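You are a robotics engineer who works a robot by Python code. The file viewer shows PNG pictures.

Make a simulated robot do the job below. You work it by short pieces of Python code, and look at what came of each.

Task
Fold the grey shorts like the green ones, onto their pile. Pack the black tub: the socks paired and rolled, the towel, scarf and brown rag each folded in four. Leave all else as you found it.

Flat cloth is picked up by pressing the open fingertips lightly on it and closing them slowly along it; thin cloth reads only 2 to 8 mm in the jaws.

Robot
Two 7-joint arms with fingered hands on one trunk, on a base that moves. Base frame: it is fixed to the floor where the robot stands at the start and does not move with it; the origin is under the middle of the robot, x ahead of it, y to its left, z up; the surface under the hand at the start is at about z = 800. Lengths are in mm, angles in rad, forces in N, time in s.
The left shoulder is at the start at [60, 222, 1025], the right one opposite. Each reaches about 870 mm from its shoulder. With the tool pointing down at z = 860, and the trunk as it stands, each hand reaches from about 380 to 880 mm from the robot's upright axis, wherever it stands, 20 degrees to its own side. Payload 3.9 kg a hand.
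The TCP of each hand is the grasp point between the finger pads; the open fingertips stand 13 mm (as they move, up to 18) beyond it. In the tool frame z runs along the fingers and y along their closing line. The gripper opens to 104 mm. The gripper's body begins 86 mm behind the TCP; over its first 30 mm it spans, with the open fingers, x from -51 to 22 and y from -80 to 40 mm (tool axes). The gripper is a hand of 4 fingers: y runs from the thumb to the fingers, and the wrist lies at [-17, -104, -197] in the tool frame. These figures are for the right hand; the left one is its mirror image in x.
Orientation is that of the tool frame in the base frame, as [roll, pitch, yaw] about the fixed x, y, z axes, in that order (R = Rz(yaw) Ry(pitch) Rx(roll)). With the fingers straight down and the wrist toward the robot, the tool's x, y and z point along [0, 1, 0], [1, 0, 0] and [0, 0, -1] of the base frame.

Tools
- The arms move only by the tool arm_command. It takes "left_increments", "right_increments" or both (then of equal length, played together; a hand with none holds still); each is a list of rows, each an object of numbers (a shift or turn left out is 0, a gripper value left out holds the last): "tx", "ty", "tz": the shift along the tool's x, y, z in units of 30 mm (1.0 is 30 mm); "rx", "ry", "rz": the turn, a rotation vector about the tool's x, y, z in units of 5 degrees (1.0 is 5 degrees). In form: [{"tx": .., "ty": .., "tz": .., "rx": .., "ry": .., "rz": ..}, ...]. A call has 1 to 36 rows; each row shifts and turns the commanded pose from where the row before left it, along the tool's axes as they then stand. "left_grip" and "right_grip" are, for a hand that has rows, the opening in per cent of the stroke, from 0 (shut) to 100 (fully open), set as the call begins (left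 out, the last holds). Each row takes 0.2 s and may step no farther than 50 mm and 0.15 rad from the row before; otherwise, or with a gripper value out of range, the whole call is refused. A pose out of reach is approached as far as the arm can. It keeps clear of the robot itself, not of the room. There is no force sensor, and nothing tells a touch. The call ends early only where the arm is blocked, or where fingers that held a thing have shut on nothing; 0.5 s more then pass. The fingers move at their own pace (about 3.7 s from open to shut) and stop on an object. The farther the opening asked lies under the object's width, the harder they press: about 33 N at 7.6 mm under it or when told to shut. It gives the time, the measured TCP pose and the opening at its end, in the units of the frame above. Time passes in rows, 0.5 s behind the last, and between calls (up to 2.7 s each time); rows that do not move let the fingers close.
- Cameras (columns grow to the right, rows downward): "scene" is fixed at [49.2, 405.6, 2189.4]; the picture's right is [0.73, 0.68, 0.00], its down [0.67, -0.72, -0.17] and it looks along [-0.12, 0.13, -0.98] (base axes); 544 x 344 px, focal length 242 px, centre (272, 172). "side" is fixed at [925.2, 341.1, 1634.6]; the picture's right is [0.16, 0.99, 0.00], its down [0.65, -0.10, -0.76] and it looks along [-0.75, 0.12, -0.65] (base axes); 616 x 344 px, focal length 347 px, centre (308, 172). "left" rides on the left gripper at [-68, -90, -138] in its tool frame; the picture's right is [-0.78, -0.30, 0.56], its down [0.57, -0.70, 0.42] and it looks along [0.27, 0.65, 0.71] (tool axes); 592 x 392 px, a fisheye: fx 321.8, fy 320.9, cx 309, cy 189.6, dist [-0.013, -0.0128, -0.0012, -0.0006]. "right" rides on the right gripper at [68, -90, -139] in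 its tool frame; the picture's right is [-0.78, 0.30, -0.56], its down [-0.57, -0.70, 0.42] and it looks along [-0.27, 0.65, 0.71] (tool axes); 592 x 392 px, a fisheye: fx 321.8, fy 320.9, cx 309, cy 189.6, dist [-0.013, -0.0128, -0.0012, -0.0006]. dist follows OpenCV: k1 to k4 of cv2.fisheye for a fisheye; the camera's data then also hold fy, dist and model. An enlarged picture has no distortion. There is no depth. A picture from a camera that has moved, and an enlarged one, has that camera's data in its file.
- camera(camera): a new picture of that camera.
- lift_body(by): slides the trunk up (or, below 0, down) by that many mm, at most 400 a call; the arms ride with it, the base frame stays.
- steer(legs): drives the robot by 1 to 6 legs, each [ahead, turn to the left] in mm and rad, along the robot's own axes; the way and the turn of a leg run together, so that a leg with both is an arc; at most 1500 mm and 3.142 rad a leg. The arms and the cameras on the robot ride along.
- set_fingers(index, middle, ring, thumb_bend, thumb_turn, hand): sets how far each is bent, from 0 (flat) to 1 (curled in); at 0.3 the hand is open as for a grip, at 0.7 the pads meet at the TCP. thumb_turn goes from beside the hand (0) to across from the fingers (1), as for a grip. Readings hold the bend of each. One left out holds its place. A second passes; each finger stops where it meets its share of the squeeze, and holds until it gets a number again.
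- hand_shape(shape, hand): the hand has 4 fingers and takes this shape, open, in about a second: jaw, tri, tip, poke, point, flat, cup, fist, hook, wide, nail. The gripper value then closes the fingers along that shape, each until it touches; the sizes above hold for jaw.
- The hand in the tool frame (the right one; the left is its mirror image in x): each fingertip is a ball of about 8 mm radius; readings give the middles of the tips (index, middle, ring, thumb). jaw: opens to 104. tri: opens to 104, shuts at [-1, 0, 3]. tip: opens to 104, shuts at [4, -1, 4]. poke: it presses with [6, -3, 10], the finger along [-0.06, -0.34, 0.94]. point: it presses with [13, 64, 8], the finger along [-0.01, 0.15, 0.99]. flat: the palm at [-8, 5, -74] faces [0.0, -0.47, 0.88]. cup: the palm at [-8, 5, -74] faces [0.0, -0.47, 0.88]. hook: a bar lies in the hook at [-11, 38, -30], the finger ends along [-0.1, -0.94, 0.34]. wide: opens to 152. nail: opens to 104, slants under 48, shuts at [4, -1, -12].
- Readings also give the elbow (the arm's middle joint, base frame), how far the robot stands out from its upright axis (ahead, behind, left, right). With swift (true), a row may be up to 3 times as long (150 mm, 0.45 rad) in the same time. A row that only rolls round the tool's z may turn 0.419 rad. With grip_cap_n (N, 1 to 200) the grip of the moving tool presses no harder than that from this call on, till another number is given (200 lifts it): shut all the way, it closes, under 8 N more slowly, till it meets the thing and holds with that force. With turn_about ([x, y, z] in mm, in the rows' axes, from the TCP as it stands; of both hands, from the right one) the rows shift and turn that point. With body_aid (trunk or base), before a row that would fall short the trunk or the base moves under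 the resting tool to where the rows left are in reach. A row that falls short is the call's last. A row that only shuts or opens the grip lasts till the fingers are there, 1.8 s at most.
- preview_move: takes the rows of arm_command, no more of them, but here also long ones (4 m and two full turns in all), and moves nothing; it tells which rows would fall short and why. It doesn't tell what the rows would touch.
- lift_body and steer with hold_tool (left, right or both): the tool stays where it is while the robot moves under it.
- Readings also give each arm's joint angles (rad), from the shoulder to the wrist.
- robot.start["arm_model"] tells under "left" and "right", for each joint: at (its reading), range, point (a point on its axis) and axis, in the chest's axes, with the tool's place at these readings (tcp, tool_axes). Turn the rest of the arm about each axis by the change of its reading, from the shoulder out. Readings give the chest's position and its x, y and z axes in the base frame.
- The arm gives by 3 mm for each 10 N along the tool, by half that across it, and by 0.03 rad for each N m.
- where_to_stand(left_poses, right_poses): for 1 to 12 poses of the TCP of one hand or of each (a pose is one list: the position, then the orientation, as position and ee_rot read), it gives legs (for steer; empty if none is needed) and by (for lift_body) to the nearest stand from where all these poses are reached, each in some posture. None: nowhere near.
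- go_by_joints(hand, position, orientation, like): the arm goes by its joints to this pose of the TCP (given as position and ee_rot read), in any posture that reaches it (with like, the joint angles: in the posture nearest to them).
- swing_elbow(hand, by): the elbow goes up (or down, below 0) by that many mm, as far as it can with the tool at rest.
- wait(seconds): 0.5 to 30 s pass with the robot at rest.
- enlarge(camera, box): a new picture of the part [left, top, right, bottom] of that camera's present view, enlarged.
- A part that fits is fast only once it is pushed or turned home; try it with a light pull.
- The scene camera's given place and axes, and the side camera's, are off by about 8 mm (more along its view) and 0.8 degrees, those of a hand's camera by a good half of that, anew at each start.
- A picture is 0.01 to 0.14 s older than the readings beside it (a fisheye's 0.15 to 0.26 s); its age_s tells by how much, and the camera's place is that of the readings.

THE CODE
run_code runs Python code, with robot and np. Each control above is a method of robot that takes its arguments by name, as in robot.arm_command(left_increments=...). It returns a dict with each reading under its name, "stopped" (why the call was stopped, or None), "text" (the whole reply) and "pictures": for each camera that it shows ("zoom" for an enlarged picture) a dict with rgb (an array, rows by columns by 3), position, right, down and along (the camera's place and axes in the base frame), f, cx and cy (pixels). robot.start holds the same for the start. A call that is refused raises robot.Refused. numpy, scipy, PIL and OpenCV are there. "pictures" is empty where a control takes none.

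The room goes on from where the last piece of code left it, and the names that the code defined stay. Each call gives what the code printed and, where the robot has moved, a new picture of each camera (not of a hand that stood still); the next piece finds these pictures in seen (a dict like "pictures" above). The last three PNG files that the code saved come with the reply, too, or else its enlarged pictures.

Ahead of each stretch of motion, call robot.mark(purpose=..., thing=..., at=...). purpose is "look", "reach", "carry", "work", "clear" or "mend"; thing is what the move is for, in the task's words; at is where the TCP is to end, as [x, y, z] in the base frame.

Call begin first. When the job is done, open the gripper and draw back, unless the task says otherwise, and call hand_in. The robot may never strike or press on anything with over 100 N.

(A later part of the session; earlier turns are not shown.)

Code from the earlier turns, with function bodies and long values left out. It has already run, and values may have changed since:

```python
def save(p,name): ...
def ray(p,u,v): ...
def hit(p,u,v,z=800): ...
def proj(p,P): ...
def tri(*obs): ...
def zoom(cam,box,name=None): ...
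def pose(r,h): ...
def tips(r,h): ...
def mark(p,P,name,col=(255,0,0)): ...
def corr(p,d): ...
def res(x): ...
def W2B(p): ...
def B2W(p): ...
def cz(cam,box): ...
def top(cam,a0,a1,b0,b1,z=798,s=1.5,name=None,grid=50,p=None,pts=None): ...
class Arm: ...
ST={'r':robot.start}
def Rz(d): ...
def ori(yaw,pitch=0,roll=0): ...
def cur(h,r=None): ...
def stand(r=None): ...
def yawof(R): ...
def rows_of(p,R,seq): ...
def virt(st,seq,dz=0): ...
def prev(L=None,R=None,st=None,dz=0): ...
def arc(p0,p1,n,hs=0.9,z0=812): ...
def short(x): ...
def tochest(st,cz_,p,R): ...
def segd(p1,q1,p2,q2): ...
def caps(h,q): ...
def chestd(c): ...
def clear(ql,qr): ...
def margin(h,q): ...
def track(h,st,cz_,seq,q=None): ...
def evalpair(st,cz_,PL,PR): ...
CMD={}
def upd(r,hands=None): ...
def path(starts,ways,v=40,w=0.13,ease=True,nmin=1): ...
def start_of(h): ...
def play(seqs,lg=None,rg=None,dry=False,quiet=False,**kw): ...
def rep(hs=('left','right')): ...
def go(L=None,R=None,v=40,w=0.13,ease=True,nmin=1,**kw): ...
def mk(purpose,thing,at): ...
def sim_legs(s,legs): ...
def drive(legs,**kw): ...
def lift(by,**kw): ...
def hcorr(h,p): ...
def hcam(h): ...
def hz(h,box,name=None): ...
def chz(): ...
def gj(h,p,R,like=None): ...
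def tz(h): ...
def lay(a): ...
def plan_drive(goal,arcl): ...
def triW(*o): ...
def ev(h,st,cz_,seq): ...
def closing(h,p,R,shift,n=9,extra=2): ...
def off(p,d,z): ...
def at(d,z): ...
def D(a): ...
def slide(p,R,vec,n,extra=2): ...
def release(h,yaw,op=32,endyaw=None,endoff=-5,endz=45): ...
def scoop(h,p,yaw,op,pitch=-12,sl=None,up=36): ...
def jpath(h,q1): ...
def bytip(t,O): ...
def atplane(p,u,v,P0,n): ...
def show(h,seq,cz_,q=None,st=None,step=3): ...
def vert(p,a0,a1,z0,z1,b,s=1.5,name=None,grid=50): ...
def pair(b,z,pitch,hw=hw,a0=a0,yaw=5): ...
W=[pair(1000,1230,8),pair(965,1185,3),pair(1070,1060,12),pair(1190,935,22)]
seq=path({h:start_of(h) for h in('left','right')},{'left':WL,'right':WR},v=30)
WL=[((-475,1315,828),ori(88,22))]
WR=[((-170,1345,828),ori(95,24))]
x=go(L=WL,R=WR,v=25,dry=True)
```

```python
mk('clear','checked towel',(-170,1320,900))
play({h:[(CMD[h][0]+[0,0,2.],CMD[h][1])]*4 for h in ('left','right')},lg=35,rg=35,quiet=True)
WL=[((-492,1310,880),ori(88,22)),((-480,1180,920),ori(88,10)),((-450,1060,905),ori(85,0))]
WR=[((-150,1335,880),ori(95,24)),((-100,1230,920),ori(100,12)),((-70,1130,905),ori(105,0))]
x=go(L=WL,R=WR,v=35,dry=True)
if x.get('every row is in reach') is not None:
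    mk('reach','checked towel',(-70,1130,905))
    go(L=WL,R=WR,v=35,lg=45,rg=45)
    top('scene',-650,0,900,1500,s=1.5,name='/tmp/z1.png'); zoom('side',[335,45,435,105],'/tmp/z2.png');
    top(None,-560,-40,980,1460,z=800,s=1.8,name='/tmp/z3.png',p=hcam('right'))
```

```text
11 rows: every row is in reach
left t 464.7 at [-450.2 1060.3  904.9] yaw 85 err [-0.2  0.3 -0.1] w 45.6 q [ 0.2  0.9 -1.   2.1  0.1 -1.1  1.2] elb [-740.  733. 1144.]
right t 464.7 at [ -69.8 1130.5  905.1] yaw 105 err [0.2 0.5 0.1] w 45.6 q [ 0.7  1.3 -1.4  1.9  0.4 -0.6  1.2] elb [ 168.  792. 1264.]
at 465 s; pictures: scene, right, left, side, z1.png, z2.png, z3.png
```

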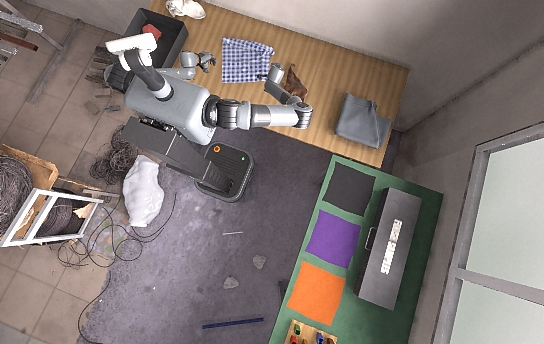

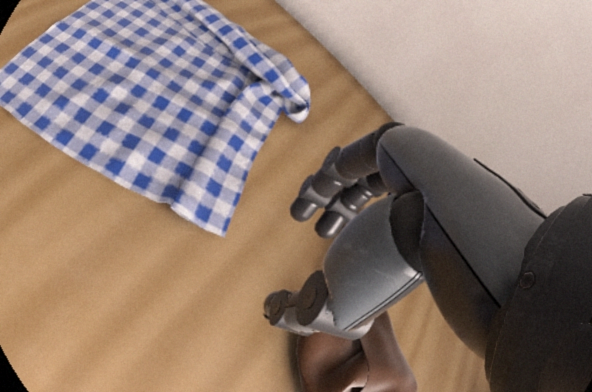

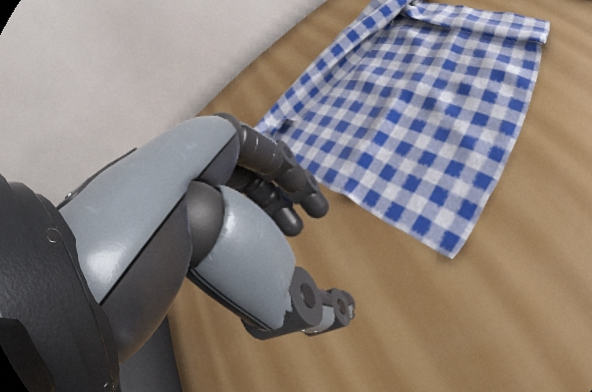

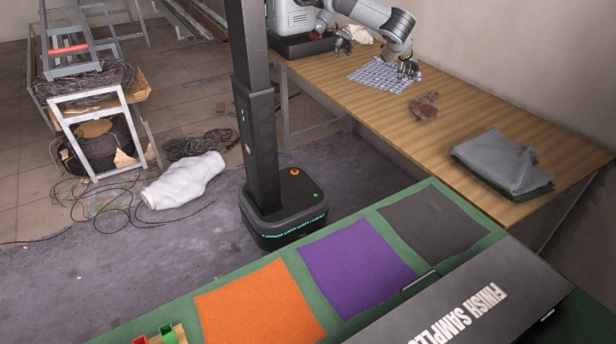

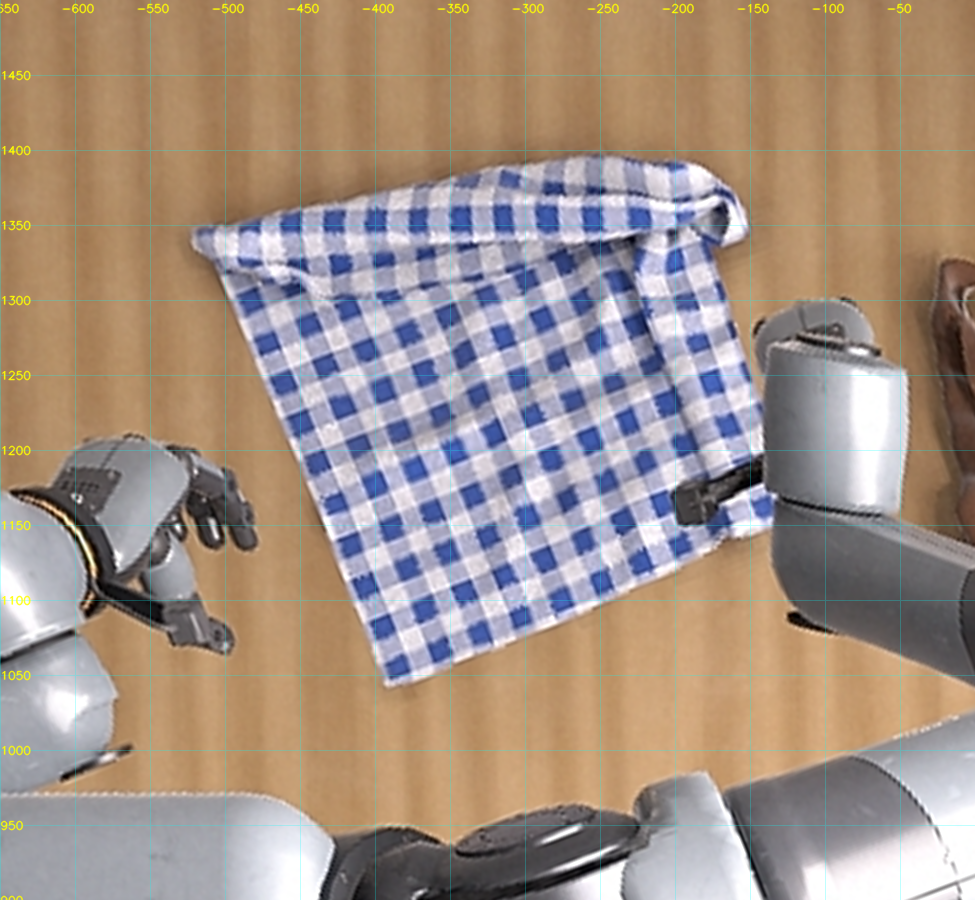

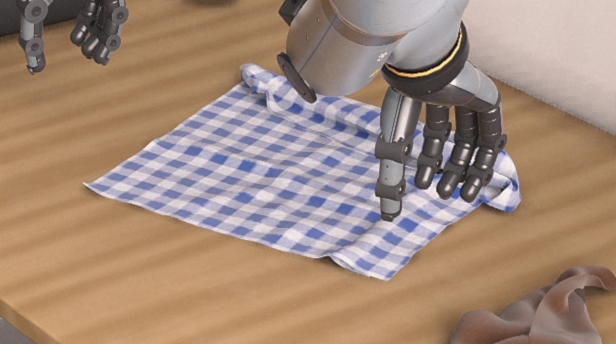

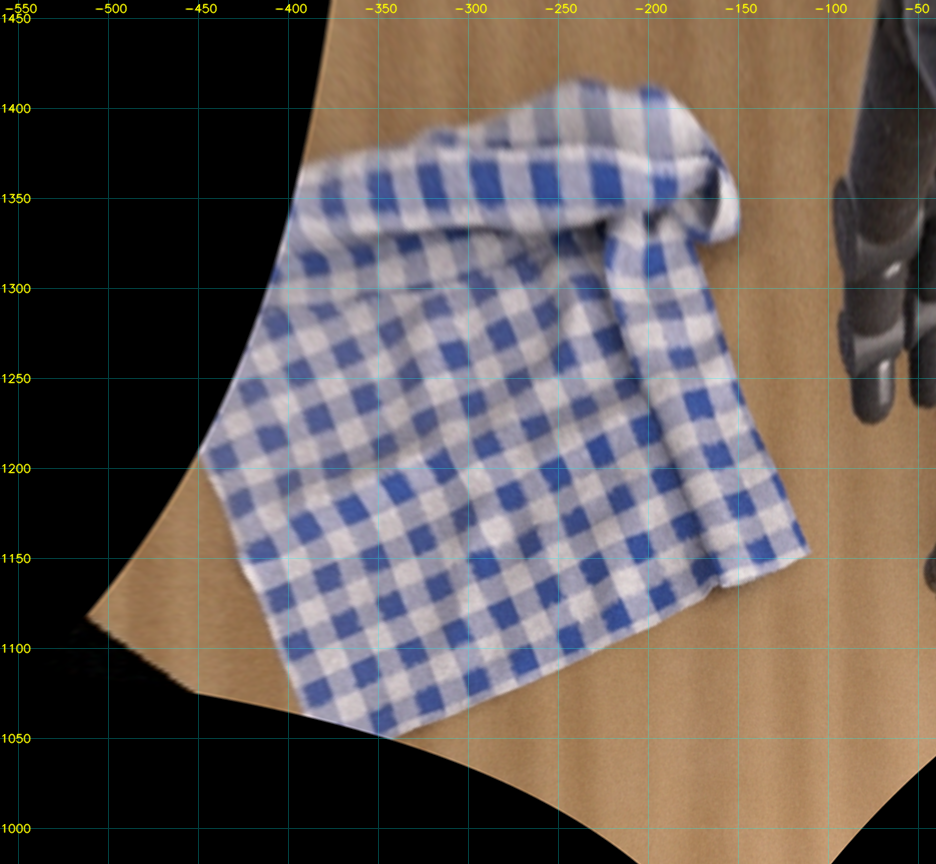

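```python
zr=hz('right',[150,160,250,260],'/tmp/z1.png'); zs=cz('side',[378,76,408,100]); save(zs,'/tmp/z2.png'); zl=hz('left',[500,0,570,70],'/tmp/z3.png')
```

```text
at 465 s; pictures: z1.png, z2.png, z3.png
```

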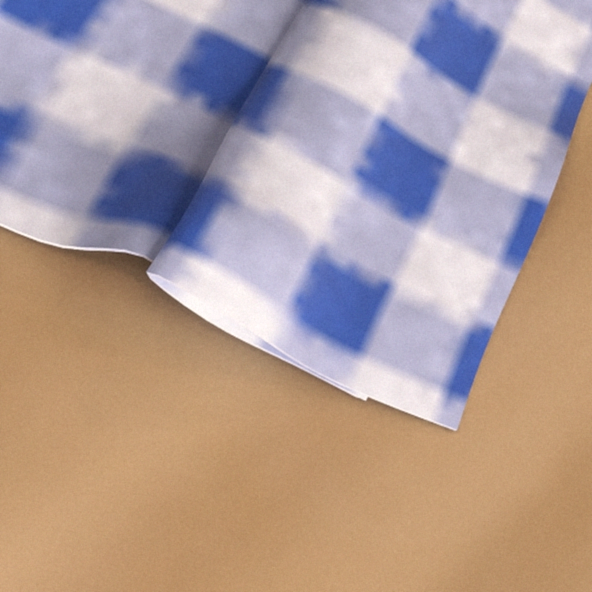

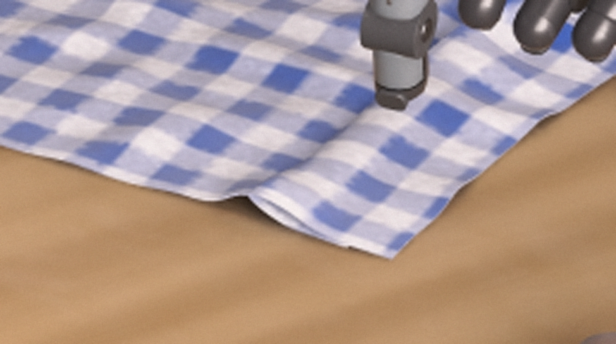

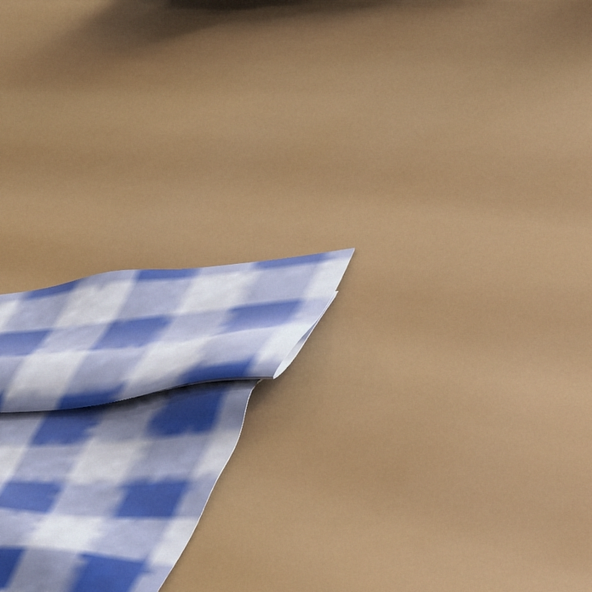

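```python
zl0=hz('left',[410,210,500,300],'/tmp/z1.png')
print('B',triW((zr,458,431),(zl,355,248)),B2W(hit(zr,458,431,z=799)).round(1))
print('underfold',triW((zr,366,400),(zl,337,291)),B2W(hit(zr,366,400,z=799)).round(1))
print('pleat',triW((zr,148,272),(zl,274,377)))
print('right edge',B2W(hit(zr,591,85,z=800)).round(1))
top(None,-440,-320,1000,1120,z=799,s=5,name='/tmp/z2.png',grid=10,p=zl0);
```

```text
B (array([-107.8, 1160.1,  787.8]), [0.0, 0.0]) [-108.1 1154.2  799. ]
underfold (array([-122.3, 1151.8,  788.4]), [0.3, 0.3]) [-121.9 1146.3  799. ]
pleat (array([-159.3, 1136.1,  797.6]), [0.4, 0.4])
right edge [-139.5 1224.2  800. ]
at 465 s; pictures: z1.png, z2.png
```

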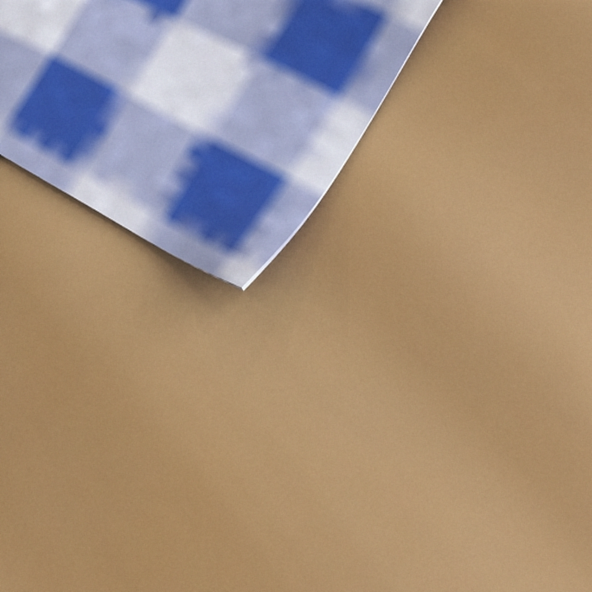

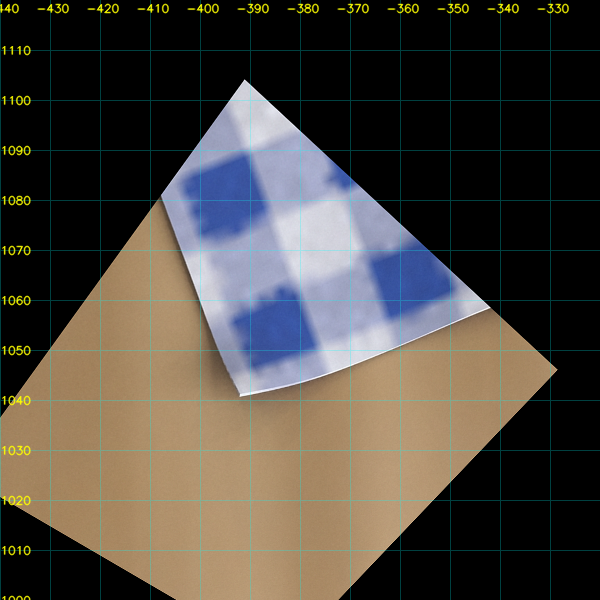

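```python
u=np.array([np.cos(np.radians(22)),np.sin(np.radians(22)),0]); nn=np.array([-u[1],u[0],0])
pA=np.array([-392,1040,0.])+18*u+13*nn; pB=np.array([-108,1154,0.])+3*u+7*nn
Z=lambda z: np.array([0,0,z*1.])
mk('reach','checked scarf',pA+Z(811))
WL=[(pA+Z(850),ori(105,-1)),(pA+Z(811),ori(107,-2))]; WR=[(pB+Z(850),ori(111,0)),(pB+Z(810.5),ori(112,0))]
x=go(L=WL,R=WR,v=24,dry=True)
if x.get('every row is in reach') is not None:
    go(L=WL,R=WR,v=24,lg=29,rg=29)
    hz('left',[250,150,430,330],'/tmp/z1.png'); hz('right',[190,150,370,330],'/tmp/z2.png')
```

```text
7 rows: every row is in reach
left t 466.7 at [-380.2 1059.3  813. ] yaw 107 err [-0.1  0.5  2. ] w 29.6 q [ 0.2  0.5 -1.1  1.7 -0.2 -1.3  1.5] elb [-634.  748. 1075.]
right t 466.7 at [-107.9 1161.9  811.6] yaw 112 err [-0.   0.3  1.1] w 28.5 q [ 0.7  0.9 -1.4  1.5  0.3 -0.4  1.1] elb [ 113.  831. 1199.]
at 467 s; pictures: scene, right, left, side, z1.png, z2.png
```

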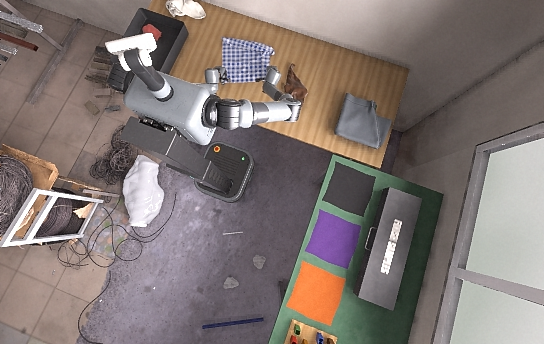

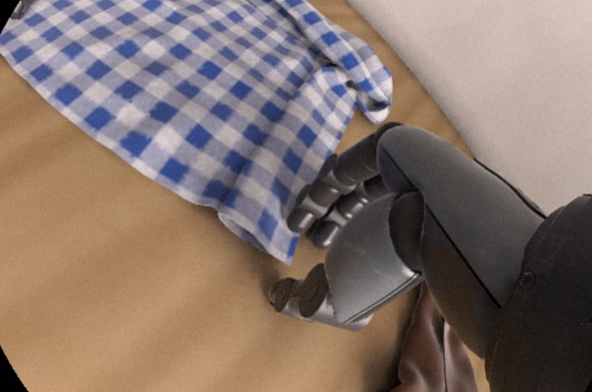

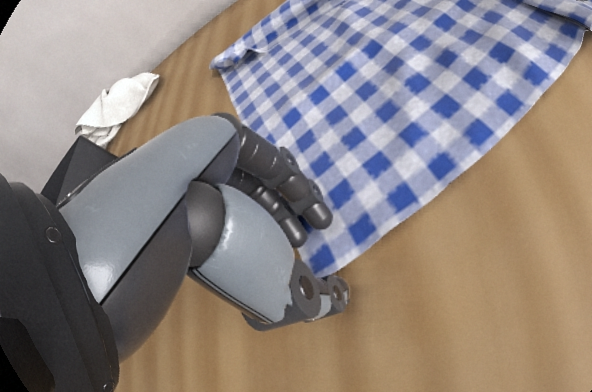

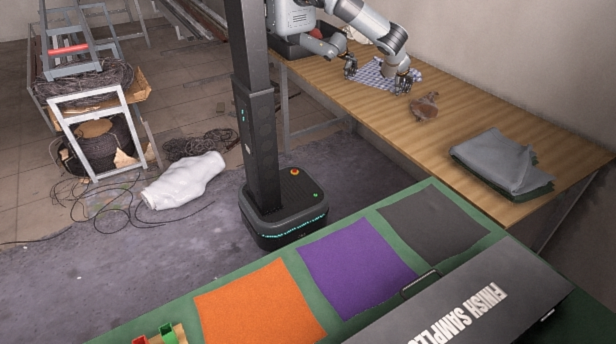

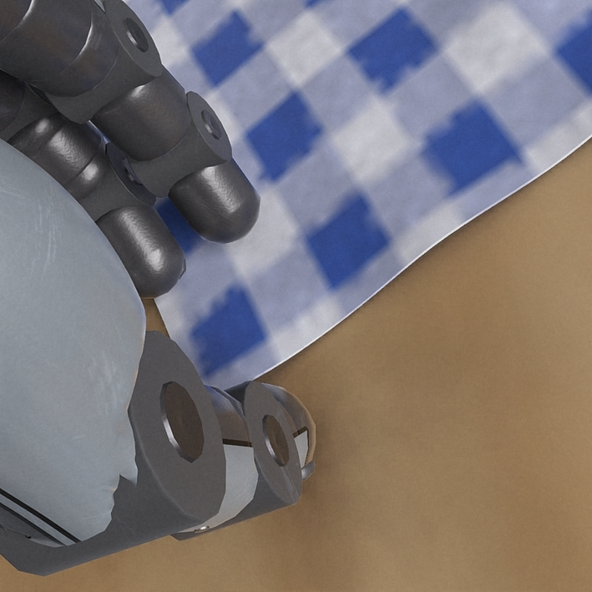

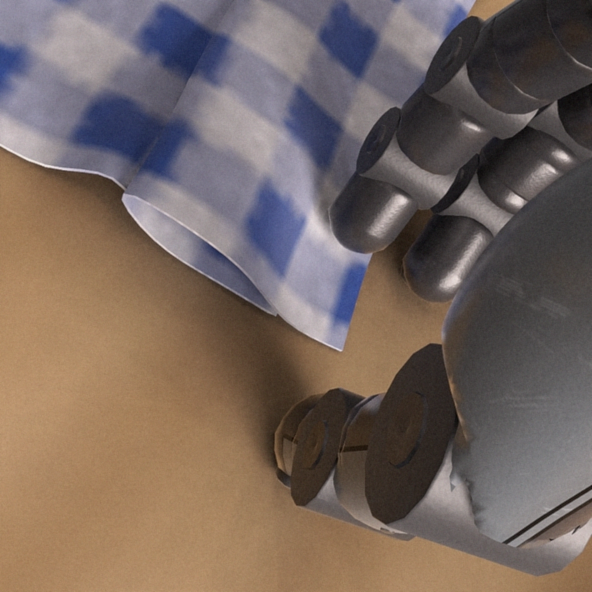

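```python
mk('work','checked scarf',pB+50*u+Z(810))
sl=slide(*CMD['left'],Z(-1),6,3); p0,R0=CMD['right']
sr=[(p0+Z(-1),R0)]+slide(p0+Z(-1),R0,50*u,7,1)
play({'left':sl,'right':sr},lg=0)
hz('left',[250,150,430,330],'/tmp/z1.png'); hz('right',[150,130,370,350],'/tmp/z2.png');
```

```text
left t 469.0 at [-379.2 1059.1  812.4] yaw 107 err [0.9 0.3 2.4] w 0.0 q [ 0.3  0.5 -1.1  1.7 -0.2 -1.3  1.5] elb [-633.  749. 1075.]
right t 469.0 at [ -63.6 1180.8  811.2] yaw 112 err [-2.1  0.4  1.7] w 30.8 q [ 0.7  1.  -1.5  1.4  0.5 -0.3  1. ] elb [ 117.  838. 1213.]
at 469 s; pictures: scene, right, left, side, z1.png, z2.png
```

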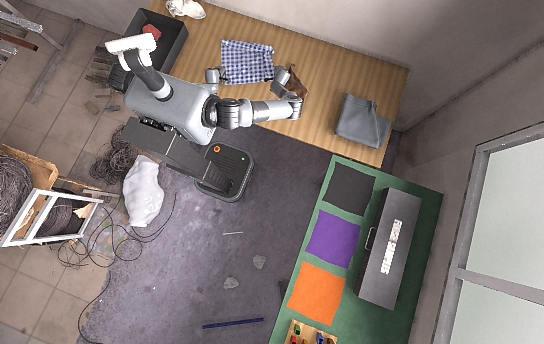

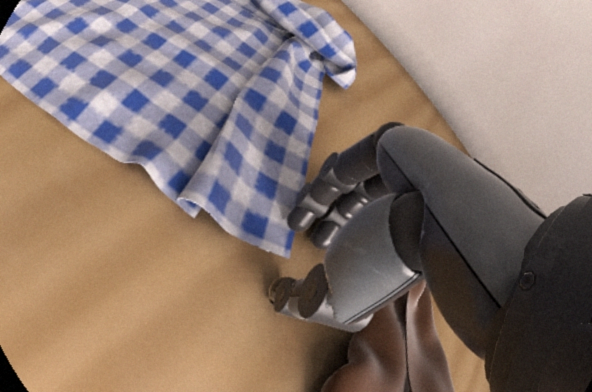

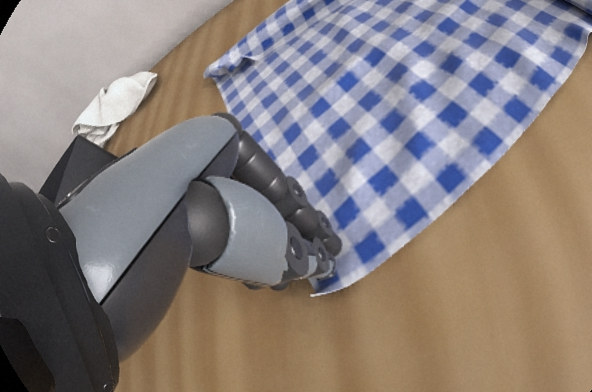

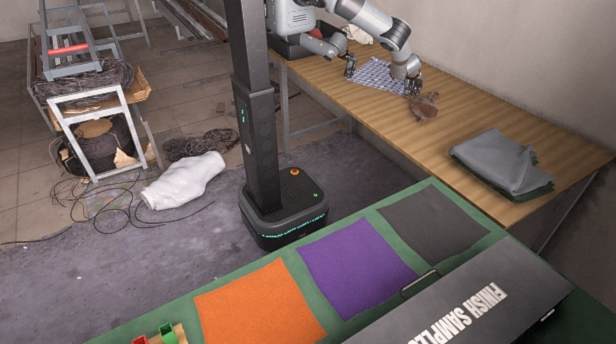

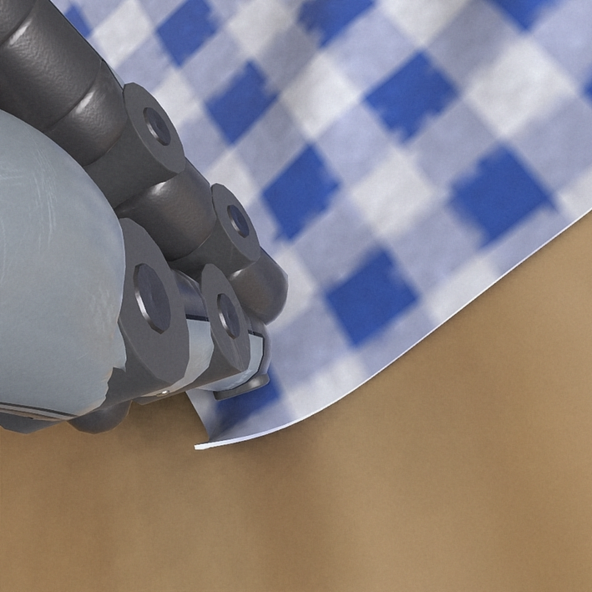

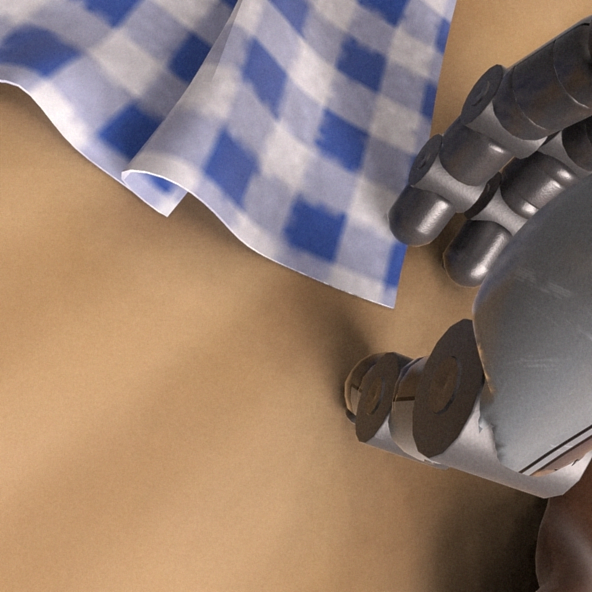

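```python
r=ST['r']
for h in ('left','right'):
    p,R=cur(h); T=np.array(r[h+'_fingertips']); print(h,T.tolist(),r[h+'_bend']); print((p+T@R.T).round(1))
zl0=hz('left',[250,150,430,330]); zr0=hz('right',[150,130,370,350])
print('A',B2W(hit(zl0,195,447,z=802)).round(1),B2W(hit(zl0,591,213,z=799)).round(1),B2W(hit(zl0,350,392,z=799)).round(1))
print('B',B2W(hit(zr0,393,308,z=799)).round(1),B2W(hit(zr0,245,245,z=799)).round(1),B2W(hit(zr0,455,0,z=799)).round(1),B2W(hit(zr0,168,216,z=799)).round(1))
```

```text
left [[-7.2, 3.0, 4.0], [11.2, 1.5, 4.0], [29.8, -0.3, 1.3], [1.9, -4.0, 3.9]] [0.69, 0.71, 0.72, 0.7, 1.0]
[[-373.2 1063.9  808.3]
 [-390.3 1057.1  808.3]
 [-407.6 1050.   811.1]
 [-379.8 1054.6  808.6]]
right [[8.5, 23.3, 3.9], [-10.8, 22.8, 4.0], [-30.9, 23.3, 0.3], [1.0, -23.3, 3.3]] [0.58, 0.59, 0.58, 0.58, 1.0]
[[ -80.2 1199.2  807.3]
 [ -62.1 1205.9  807.1]
 [ -43.7 1213.9  810.7]
 [ -55.8 1158.8  807.9]]
A [-387.8 1035.1  802. ] [-309.9 1058.1  799. ] [-356.9 1039.1  799. ]
B [ -68.8 1176.4  799. ] [-103.9 1154.2  799. ] [-132.7 1276.1  799. ] [-119.2 1143.5  799. ]
at 469 s; pictures: 623_zoom.png, 624_zoom.png
```

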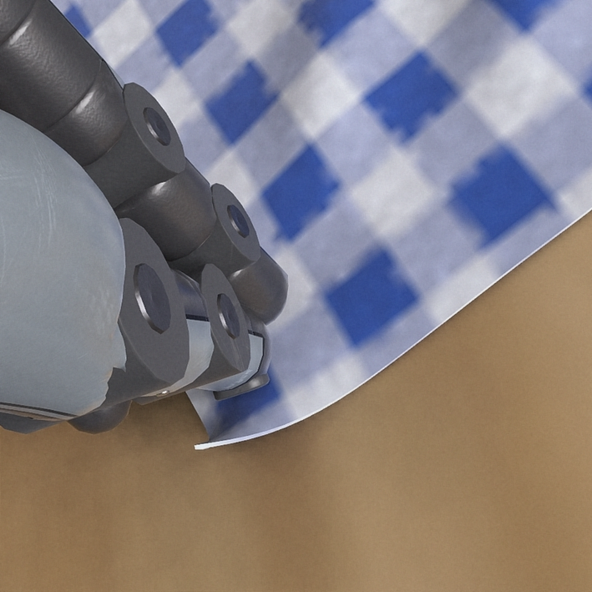

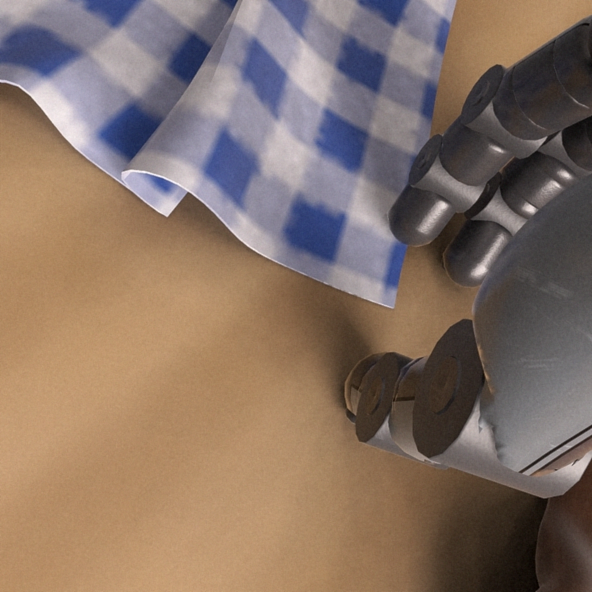

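```python
u2=np.array([.848,.53,0]); n2=np.array([-.53,.848,0]); pB=np.array([-68.8,1176.4,0])-18*u2+29*n2
mk('reach','checked scarf',pB+Z(809))
pl0=CMD['left'][0]*[1,1,0]; pr0=CMD['right'][0]*[1,1,0]
go(L=[(pl0+Z(818),ori(107,-2)),(pl0+Z(824),ori(107,-2)),(pl0+Z(826),ori(107,-2))],R=[(pr0+Z(820),ori(113,0)),(pB+Z(822),ori(120,-2)),(pB+Z(808.5),ori(120,-2.5))],v=14)
hz('left',[250,150,430,330],'/tmp/z1.png'); hz('right',[190,150,370,330],'/tmp/z2.png')
def tips(h):
    p,R=cur(h); T=np.array(ST['r'][h+'_fingertips']); print(h,'tips',T.tolist(),'z',(p+T@R.T)[:,2].round(1))
tips('right')
```

```text
left t 471.1 at [-380.4 1058.7  826.4] yaw 107 err [-0.2 -0.1  0.4] w 0.0 q [ 0.2  0.5 -1.1  1.7 -0.2 -1.3  1.5] elb [-636.  748. 1076.]
right t 471.1 at [-100.9 1193.   812. ] yaw 120 err [-1.5  1.5  3.5] w 29.6 q [ 0.9  0.9 -1.7  1.4  0.7 -0.2  0.8] elb [  91.  876. 1232.]
right tips [[8.8, 21.3, 3.9], [-10.7, 22.1, 3.6], [-30.9, 23.3, 0.3], [-0.4, -24.7, 3.0]] z [807.4 807.6 810.8 809.9]
at 472 s; pictures: scene, right, left, side, z1.png, z2.png
```

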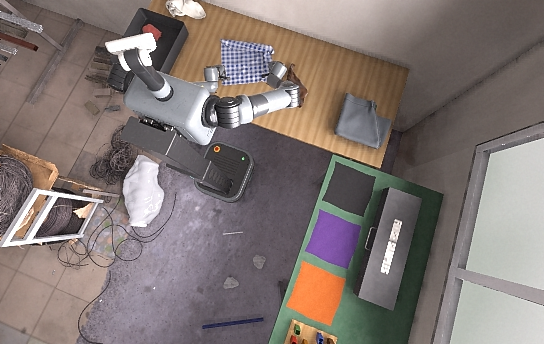

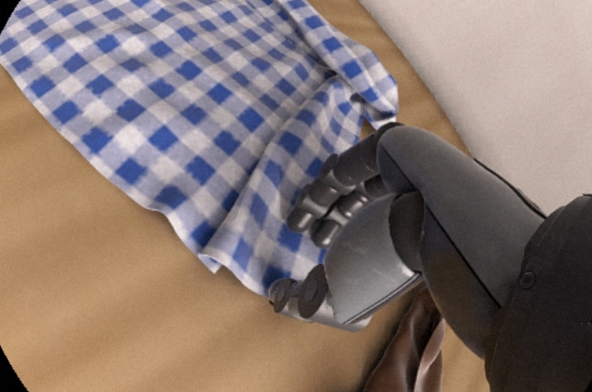

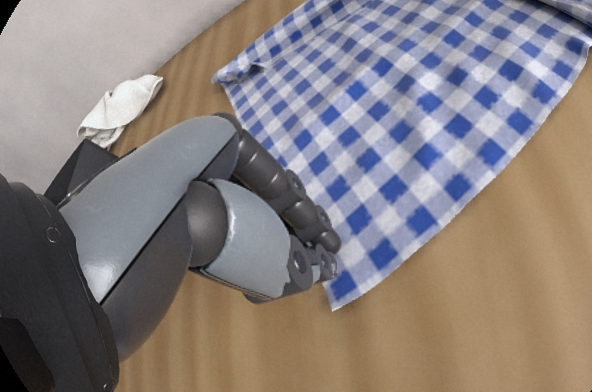

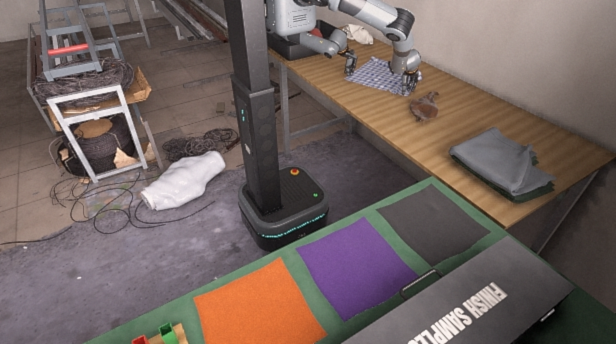

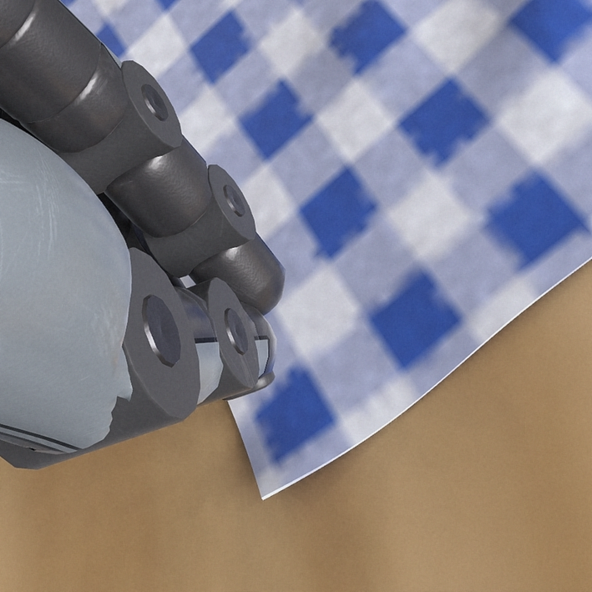

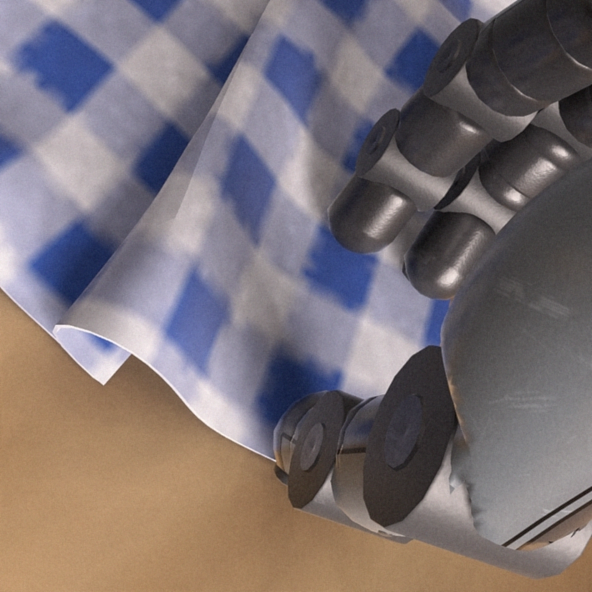

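```python
zl0=hz('left',[250,150,430,330]); A_=B2W(hit(zl0,263,498,z=800)); A2=B2W(hit(zl0,591,258,z=799)); print(A_,A2)
u1=(A2-A_)*[1,1,0]; u1/=np.linalg.norm(u1); n1=np.array([-u1[1],u1[0],0]); pA=A_*[1,1,0]+18*u1+29*n1; print(pA,np.degrees(np.arctan2(u1[1],u1[0])))
mk('mend','checked scarf',pA+Z(809.5))
sl=slide(*CMD['left'],Z(0),1,0)+path({'left':CMD['left']},{'left':[(pA+Z(824),ori(107,1.5))]},nmin=4)['left']; sl+=path({'left':sl[-1]},{'left':[(pA+Z(809.5),ori(107,1.5))]},v=6)['left']
sr=path({'right':CMD['right']},{'right':[(pB+Z(808.5),ori(120,1.5))]},nmin=3)['right']
play({'left':sl,'right':sr},lg=29)
tips('left'); tips('right')
hz('left',[250,150,430,330],'/tmp/z1.png'); hz('right',[190,150,370,330],'/tmp/z2.png');
```

```text
[-384.5 1026.8  800. ] [-314.9 1055.5  799. ]
[-378.9 1060.5    0. ] 22.335080897391457
left t 476.6 at [-379.3 1060.1  812.4] yaw 107 err [-0.4 -0.4  2.9] w 30.4 q [ 0.2  0.5 -1.1  1.6 -0.3 -1.3  1.6] elb [-634.  747. 1076.]
right t 476.6 at [-100.7 1192.4  812.5] yaw 120 err [-1.3  1.   4. ] w 28.9 q [ 0.8  0.9 -1.6  1.4  0.5 -0.2  0.9] elb [  99.  859. 1215.]
left tips [[-8.8, 23.2, 3.6], [11.4, 22.0, 4.3], [30.4, 23.8, 0.5], [0.2, -24.4, 1.9]] z [809.3 808.6 812.5 809.9]
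right tips [[8.8, 21.3, 3.9], [-11.1, 22.9, 3.9], [-30.9, 23.3, 0.3], [-0.4, -24.7, 3.0]] z [809.1 809.1 812.8 808.9]
at 477 s; pictures: scene, right, left, side, z1.png, z2.png
```

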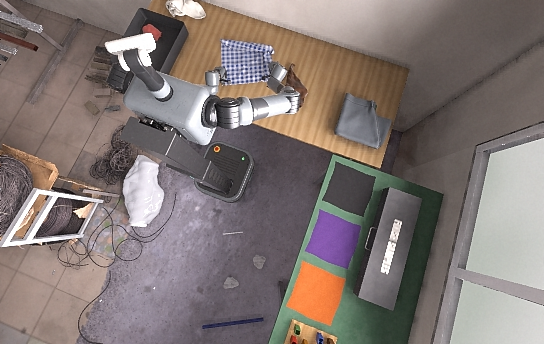

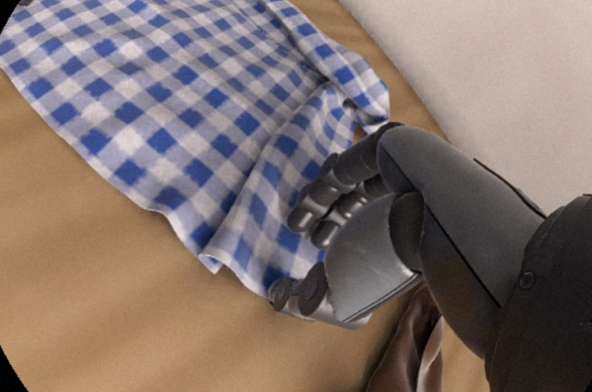

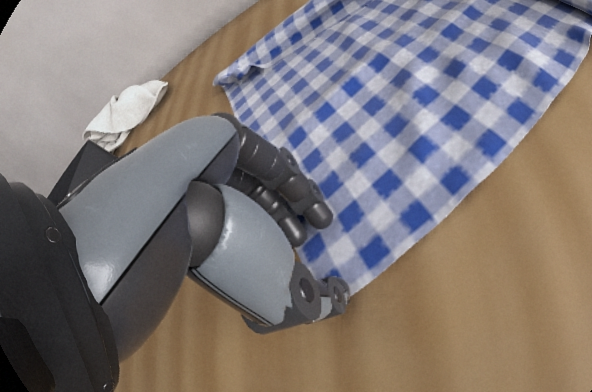

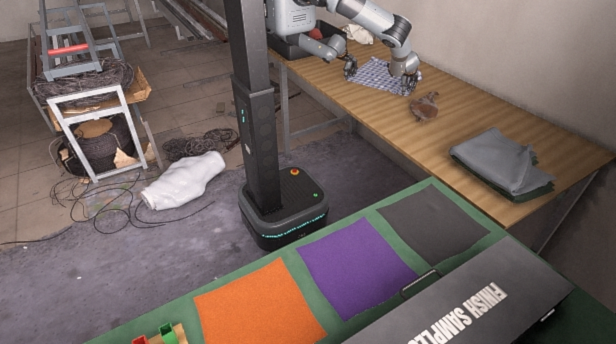

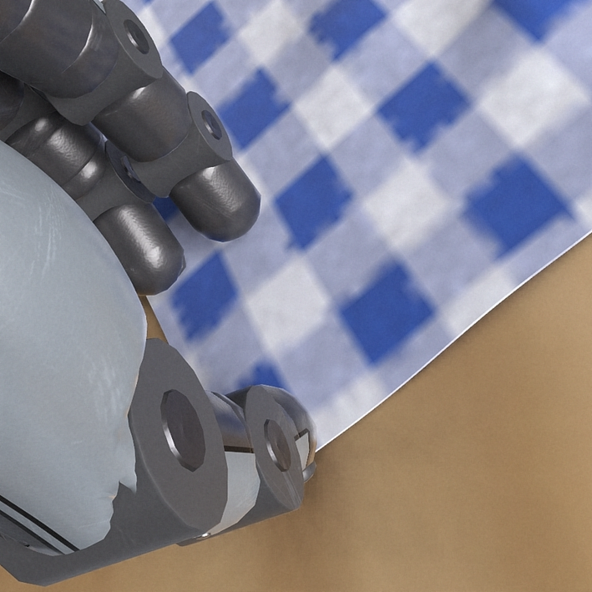

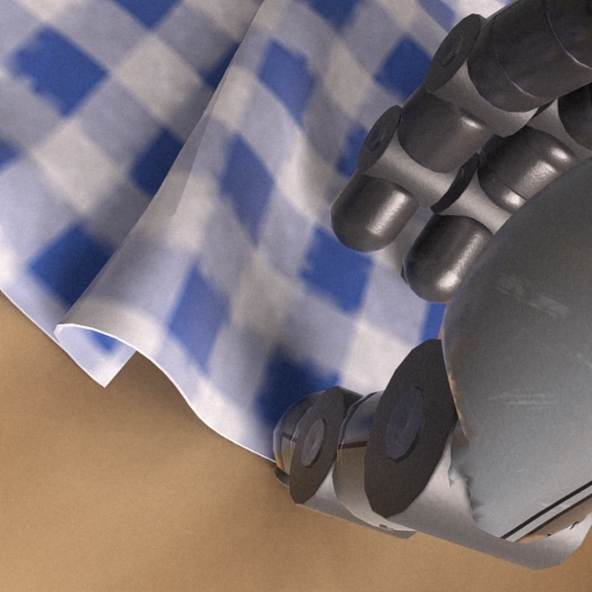

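```python
mk('reach','checked scarf',pA+Z(809))
play({'left':[(pA+Z(809),ori(107,2.7))]*8,'right':[(pB+Z(809),ori(120,2.2))]*8},lg=0,rg=0)
tips('left'); tips('right')
hz('left',[250,150,430,330],'/tmp/z1.png'); hz('right',[190,150,370,330],'/tmp/z2.png');
```

```text
left t 478.6 at [-377.3 1059.7  812.9] yaw 107 err [ 1.6 -0.8  3.9] w 0.0 q [ 0.2  0.5 -1.1  1.6 -0.3 -1.3  1.6] elb [-633.  746. 1075.]
right t 478.6 at [ -99.9 1191.7  812.3] yaw 120 err [-0.5  0.2  3.3] w 0.0 q [ 0.8  0.9 -1.5  1.4  0.5 -0.2  0.9] elb [ 102.  853. 1210.]
left tips [[-6.5, 2.7, 3.9], [11.4, 0.9, 3.9], [28.9, 0.2, 0.1], [0.7, -5.0, 3.1]] z [809.1 809.  812.8 809.6]
right tips [[6.8, 5.0, 5.5], [-11.2, 1.1, 4.4], [-29.5, -0.2, 0.7], [0.8, -7.0, 4.2]] z [807.  808.  811.7 807.8]
at 480 s; pictures: scene, right, left, side, z1.png, z2.png
```

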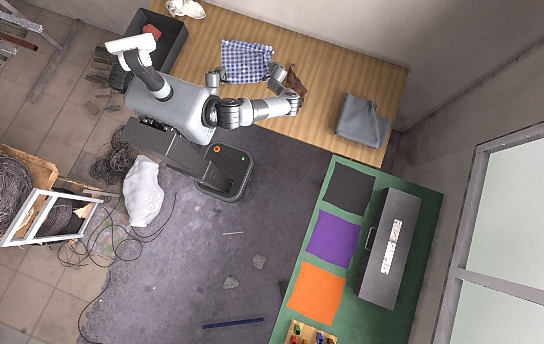

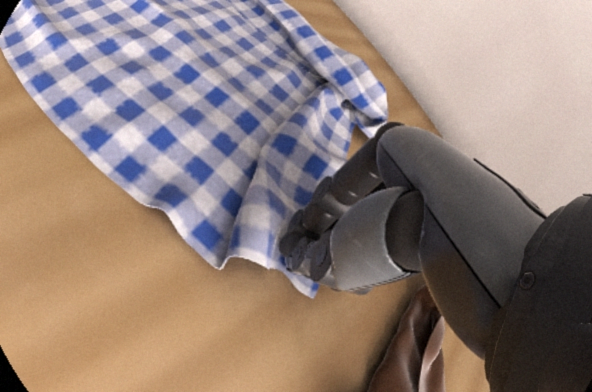

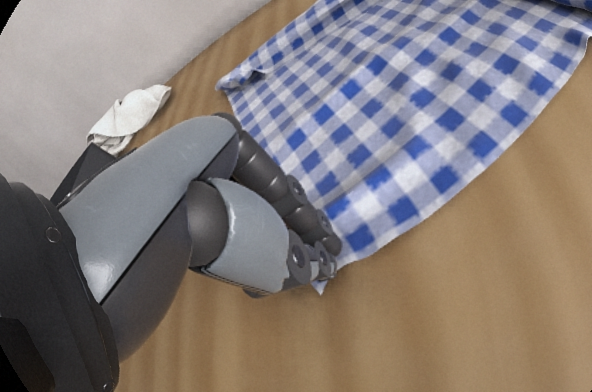

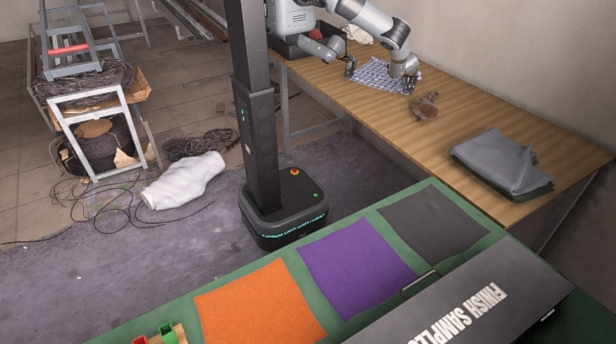

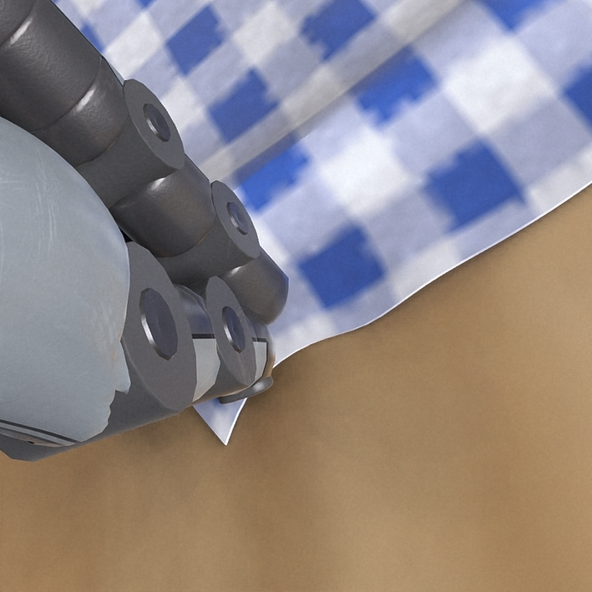

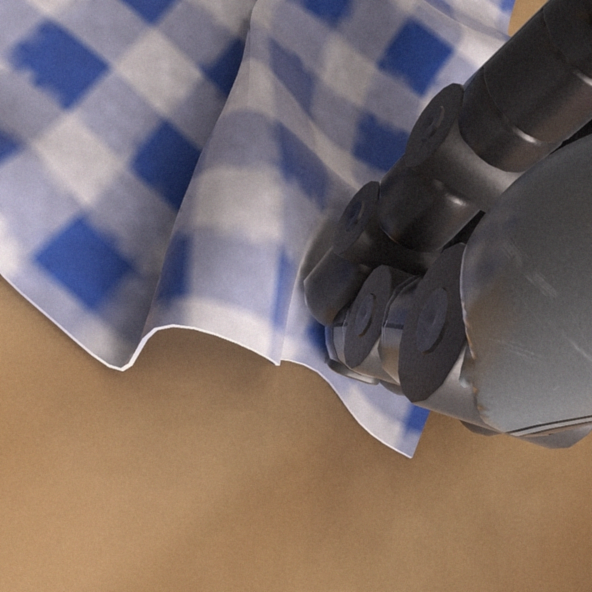

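```python
def pr2(c,ang,hw,z,pitch,toe=5):
    "hands on a line through c at room angle ang (deg), facing ang+90"
    u=np.array([np.cos(np.radians(ang)),np.sin(np.radians(ang)),0]); c=np.array([c[0],c[1],z*1.])
    return (c-hw*u,ori(ang+90-toe,pitch)),(c+hw*u,ori(ang+90+toe,pitch))
mk('work','checked scarf',(-100,1200,900))
W=[pr2((-240,1130),24,157,845,2,4),pr2((-248,1150),20,163,900,3,4)]
go(L=[w[0] for w in W],R=[w[1] for w in W],v=22)
hz('left',[250,100,520,370],'/tmp/z1.png'); hz('right',[100,100,370,370],'/tmp/z2.png');
```

```text
left t 482.0 at [-401.3 1095.1  900. ] yaw 106 err [-0.1  0.8 -0. ] w 0.0 q [ 0.3  0.6 -1.   1.9 -0.1 -1.4  1.4] elb [-657.  764. 1093.]
right t 482.0 at [ -95.4 1205.9  900.2] yaw 114 err [-0.6  0.2  0.2] w 0.0 q [ 0.9  1.1 -1.5  1.6  0.6 -0.4  1. ] elb [ 131.  852. 1264.]
at 483 s; pictures: scene, right, left, side, z1.png, z2.png
```

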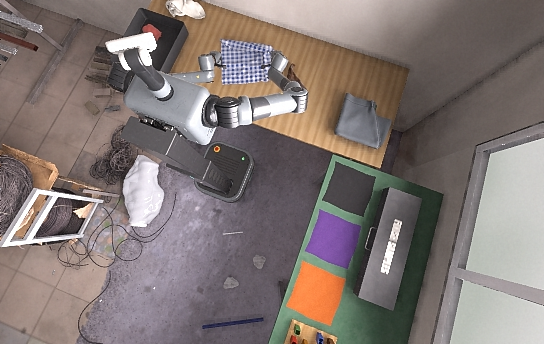

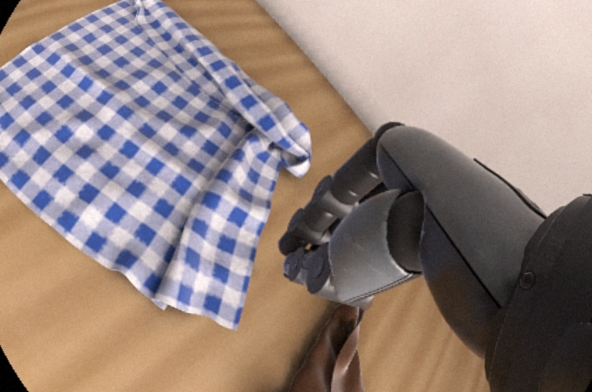

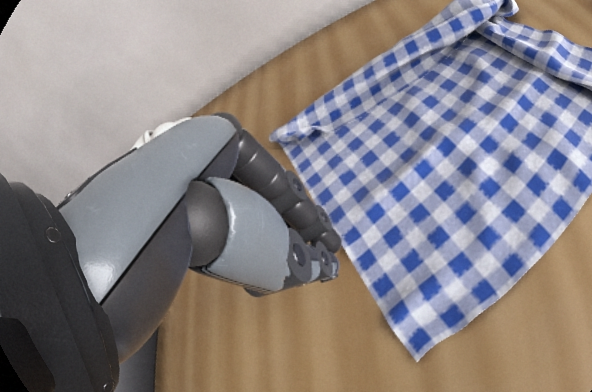

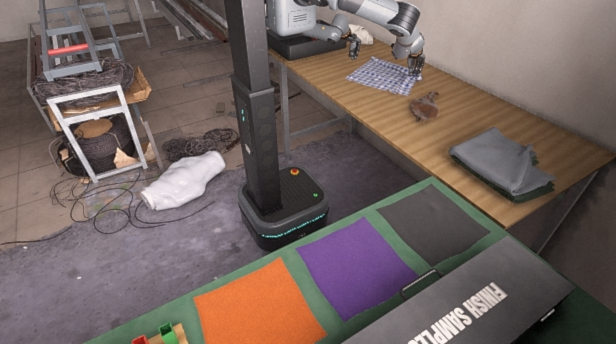

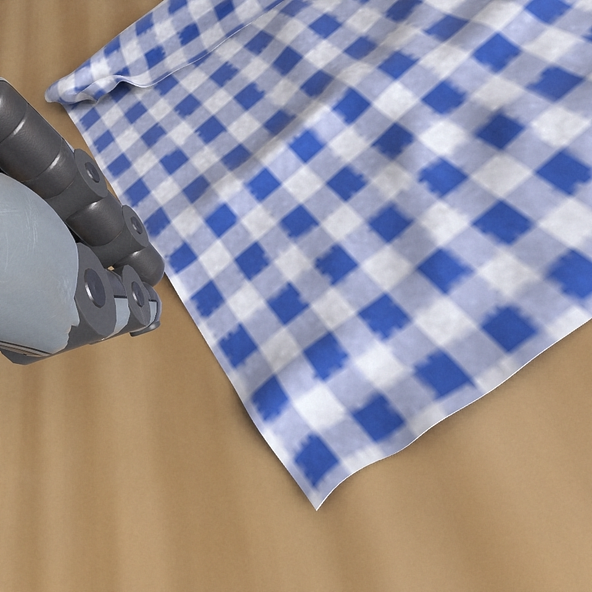

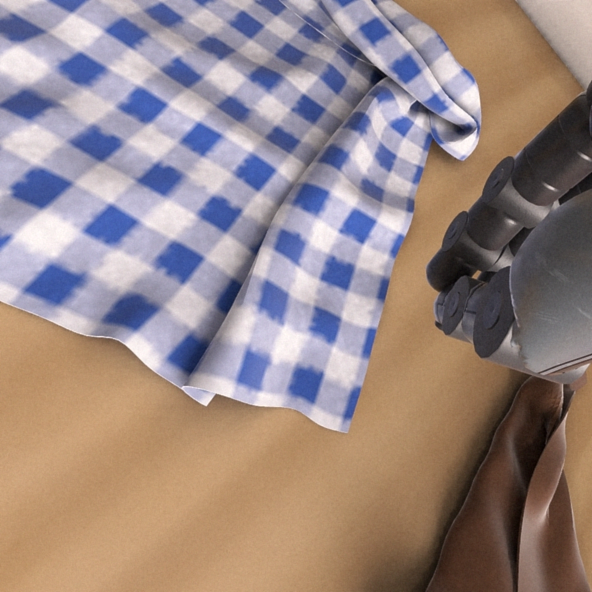

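```python
zl0=hz('left',[250,100,520,370]); zr0=hz('right',[100,100,370,370])
A_=B2W(hit(zl0,317,511,z=800)); A2=B2W(hit(zl0,591,321,z=799)); A3=B2W(hit(zl0,165,280,z=799))
B_=B2W(hit(zr0,348,433,z=800)); B2_=B2W(hit(zr0,208,406,z=799)); B3=B2W(hit(zr0,414,205,z=800))
ang=lambda v: np.degrees(np.arctan2(v[1],v[0]))
print(A_.round(),ang(A2-A_),ang(A3-A_)); print(B_.round(),B2_.round(),ang(B_-B2_),ang(B3-B_))
top(None,-200,-20,1110,1310,z=800,s=4,name='/tmp/z1.png',grid=20,p=zr0);
```

```text
[-381. 1029.  800.] 23.667319048843616 115.42515941803696
[ -73. 1182.  800.] [-119. 1145.  799.] 38.876640952560834 122.89989397665506
at 485 s; pictures: z1.png
```

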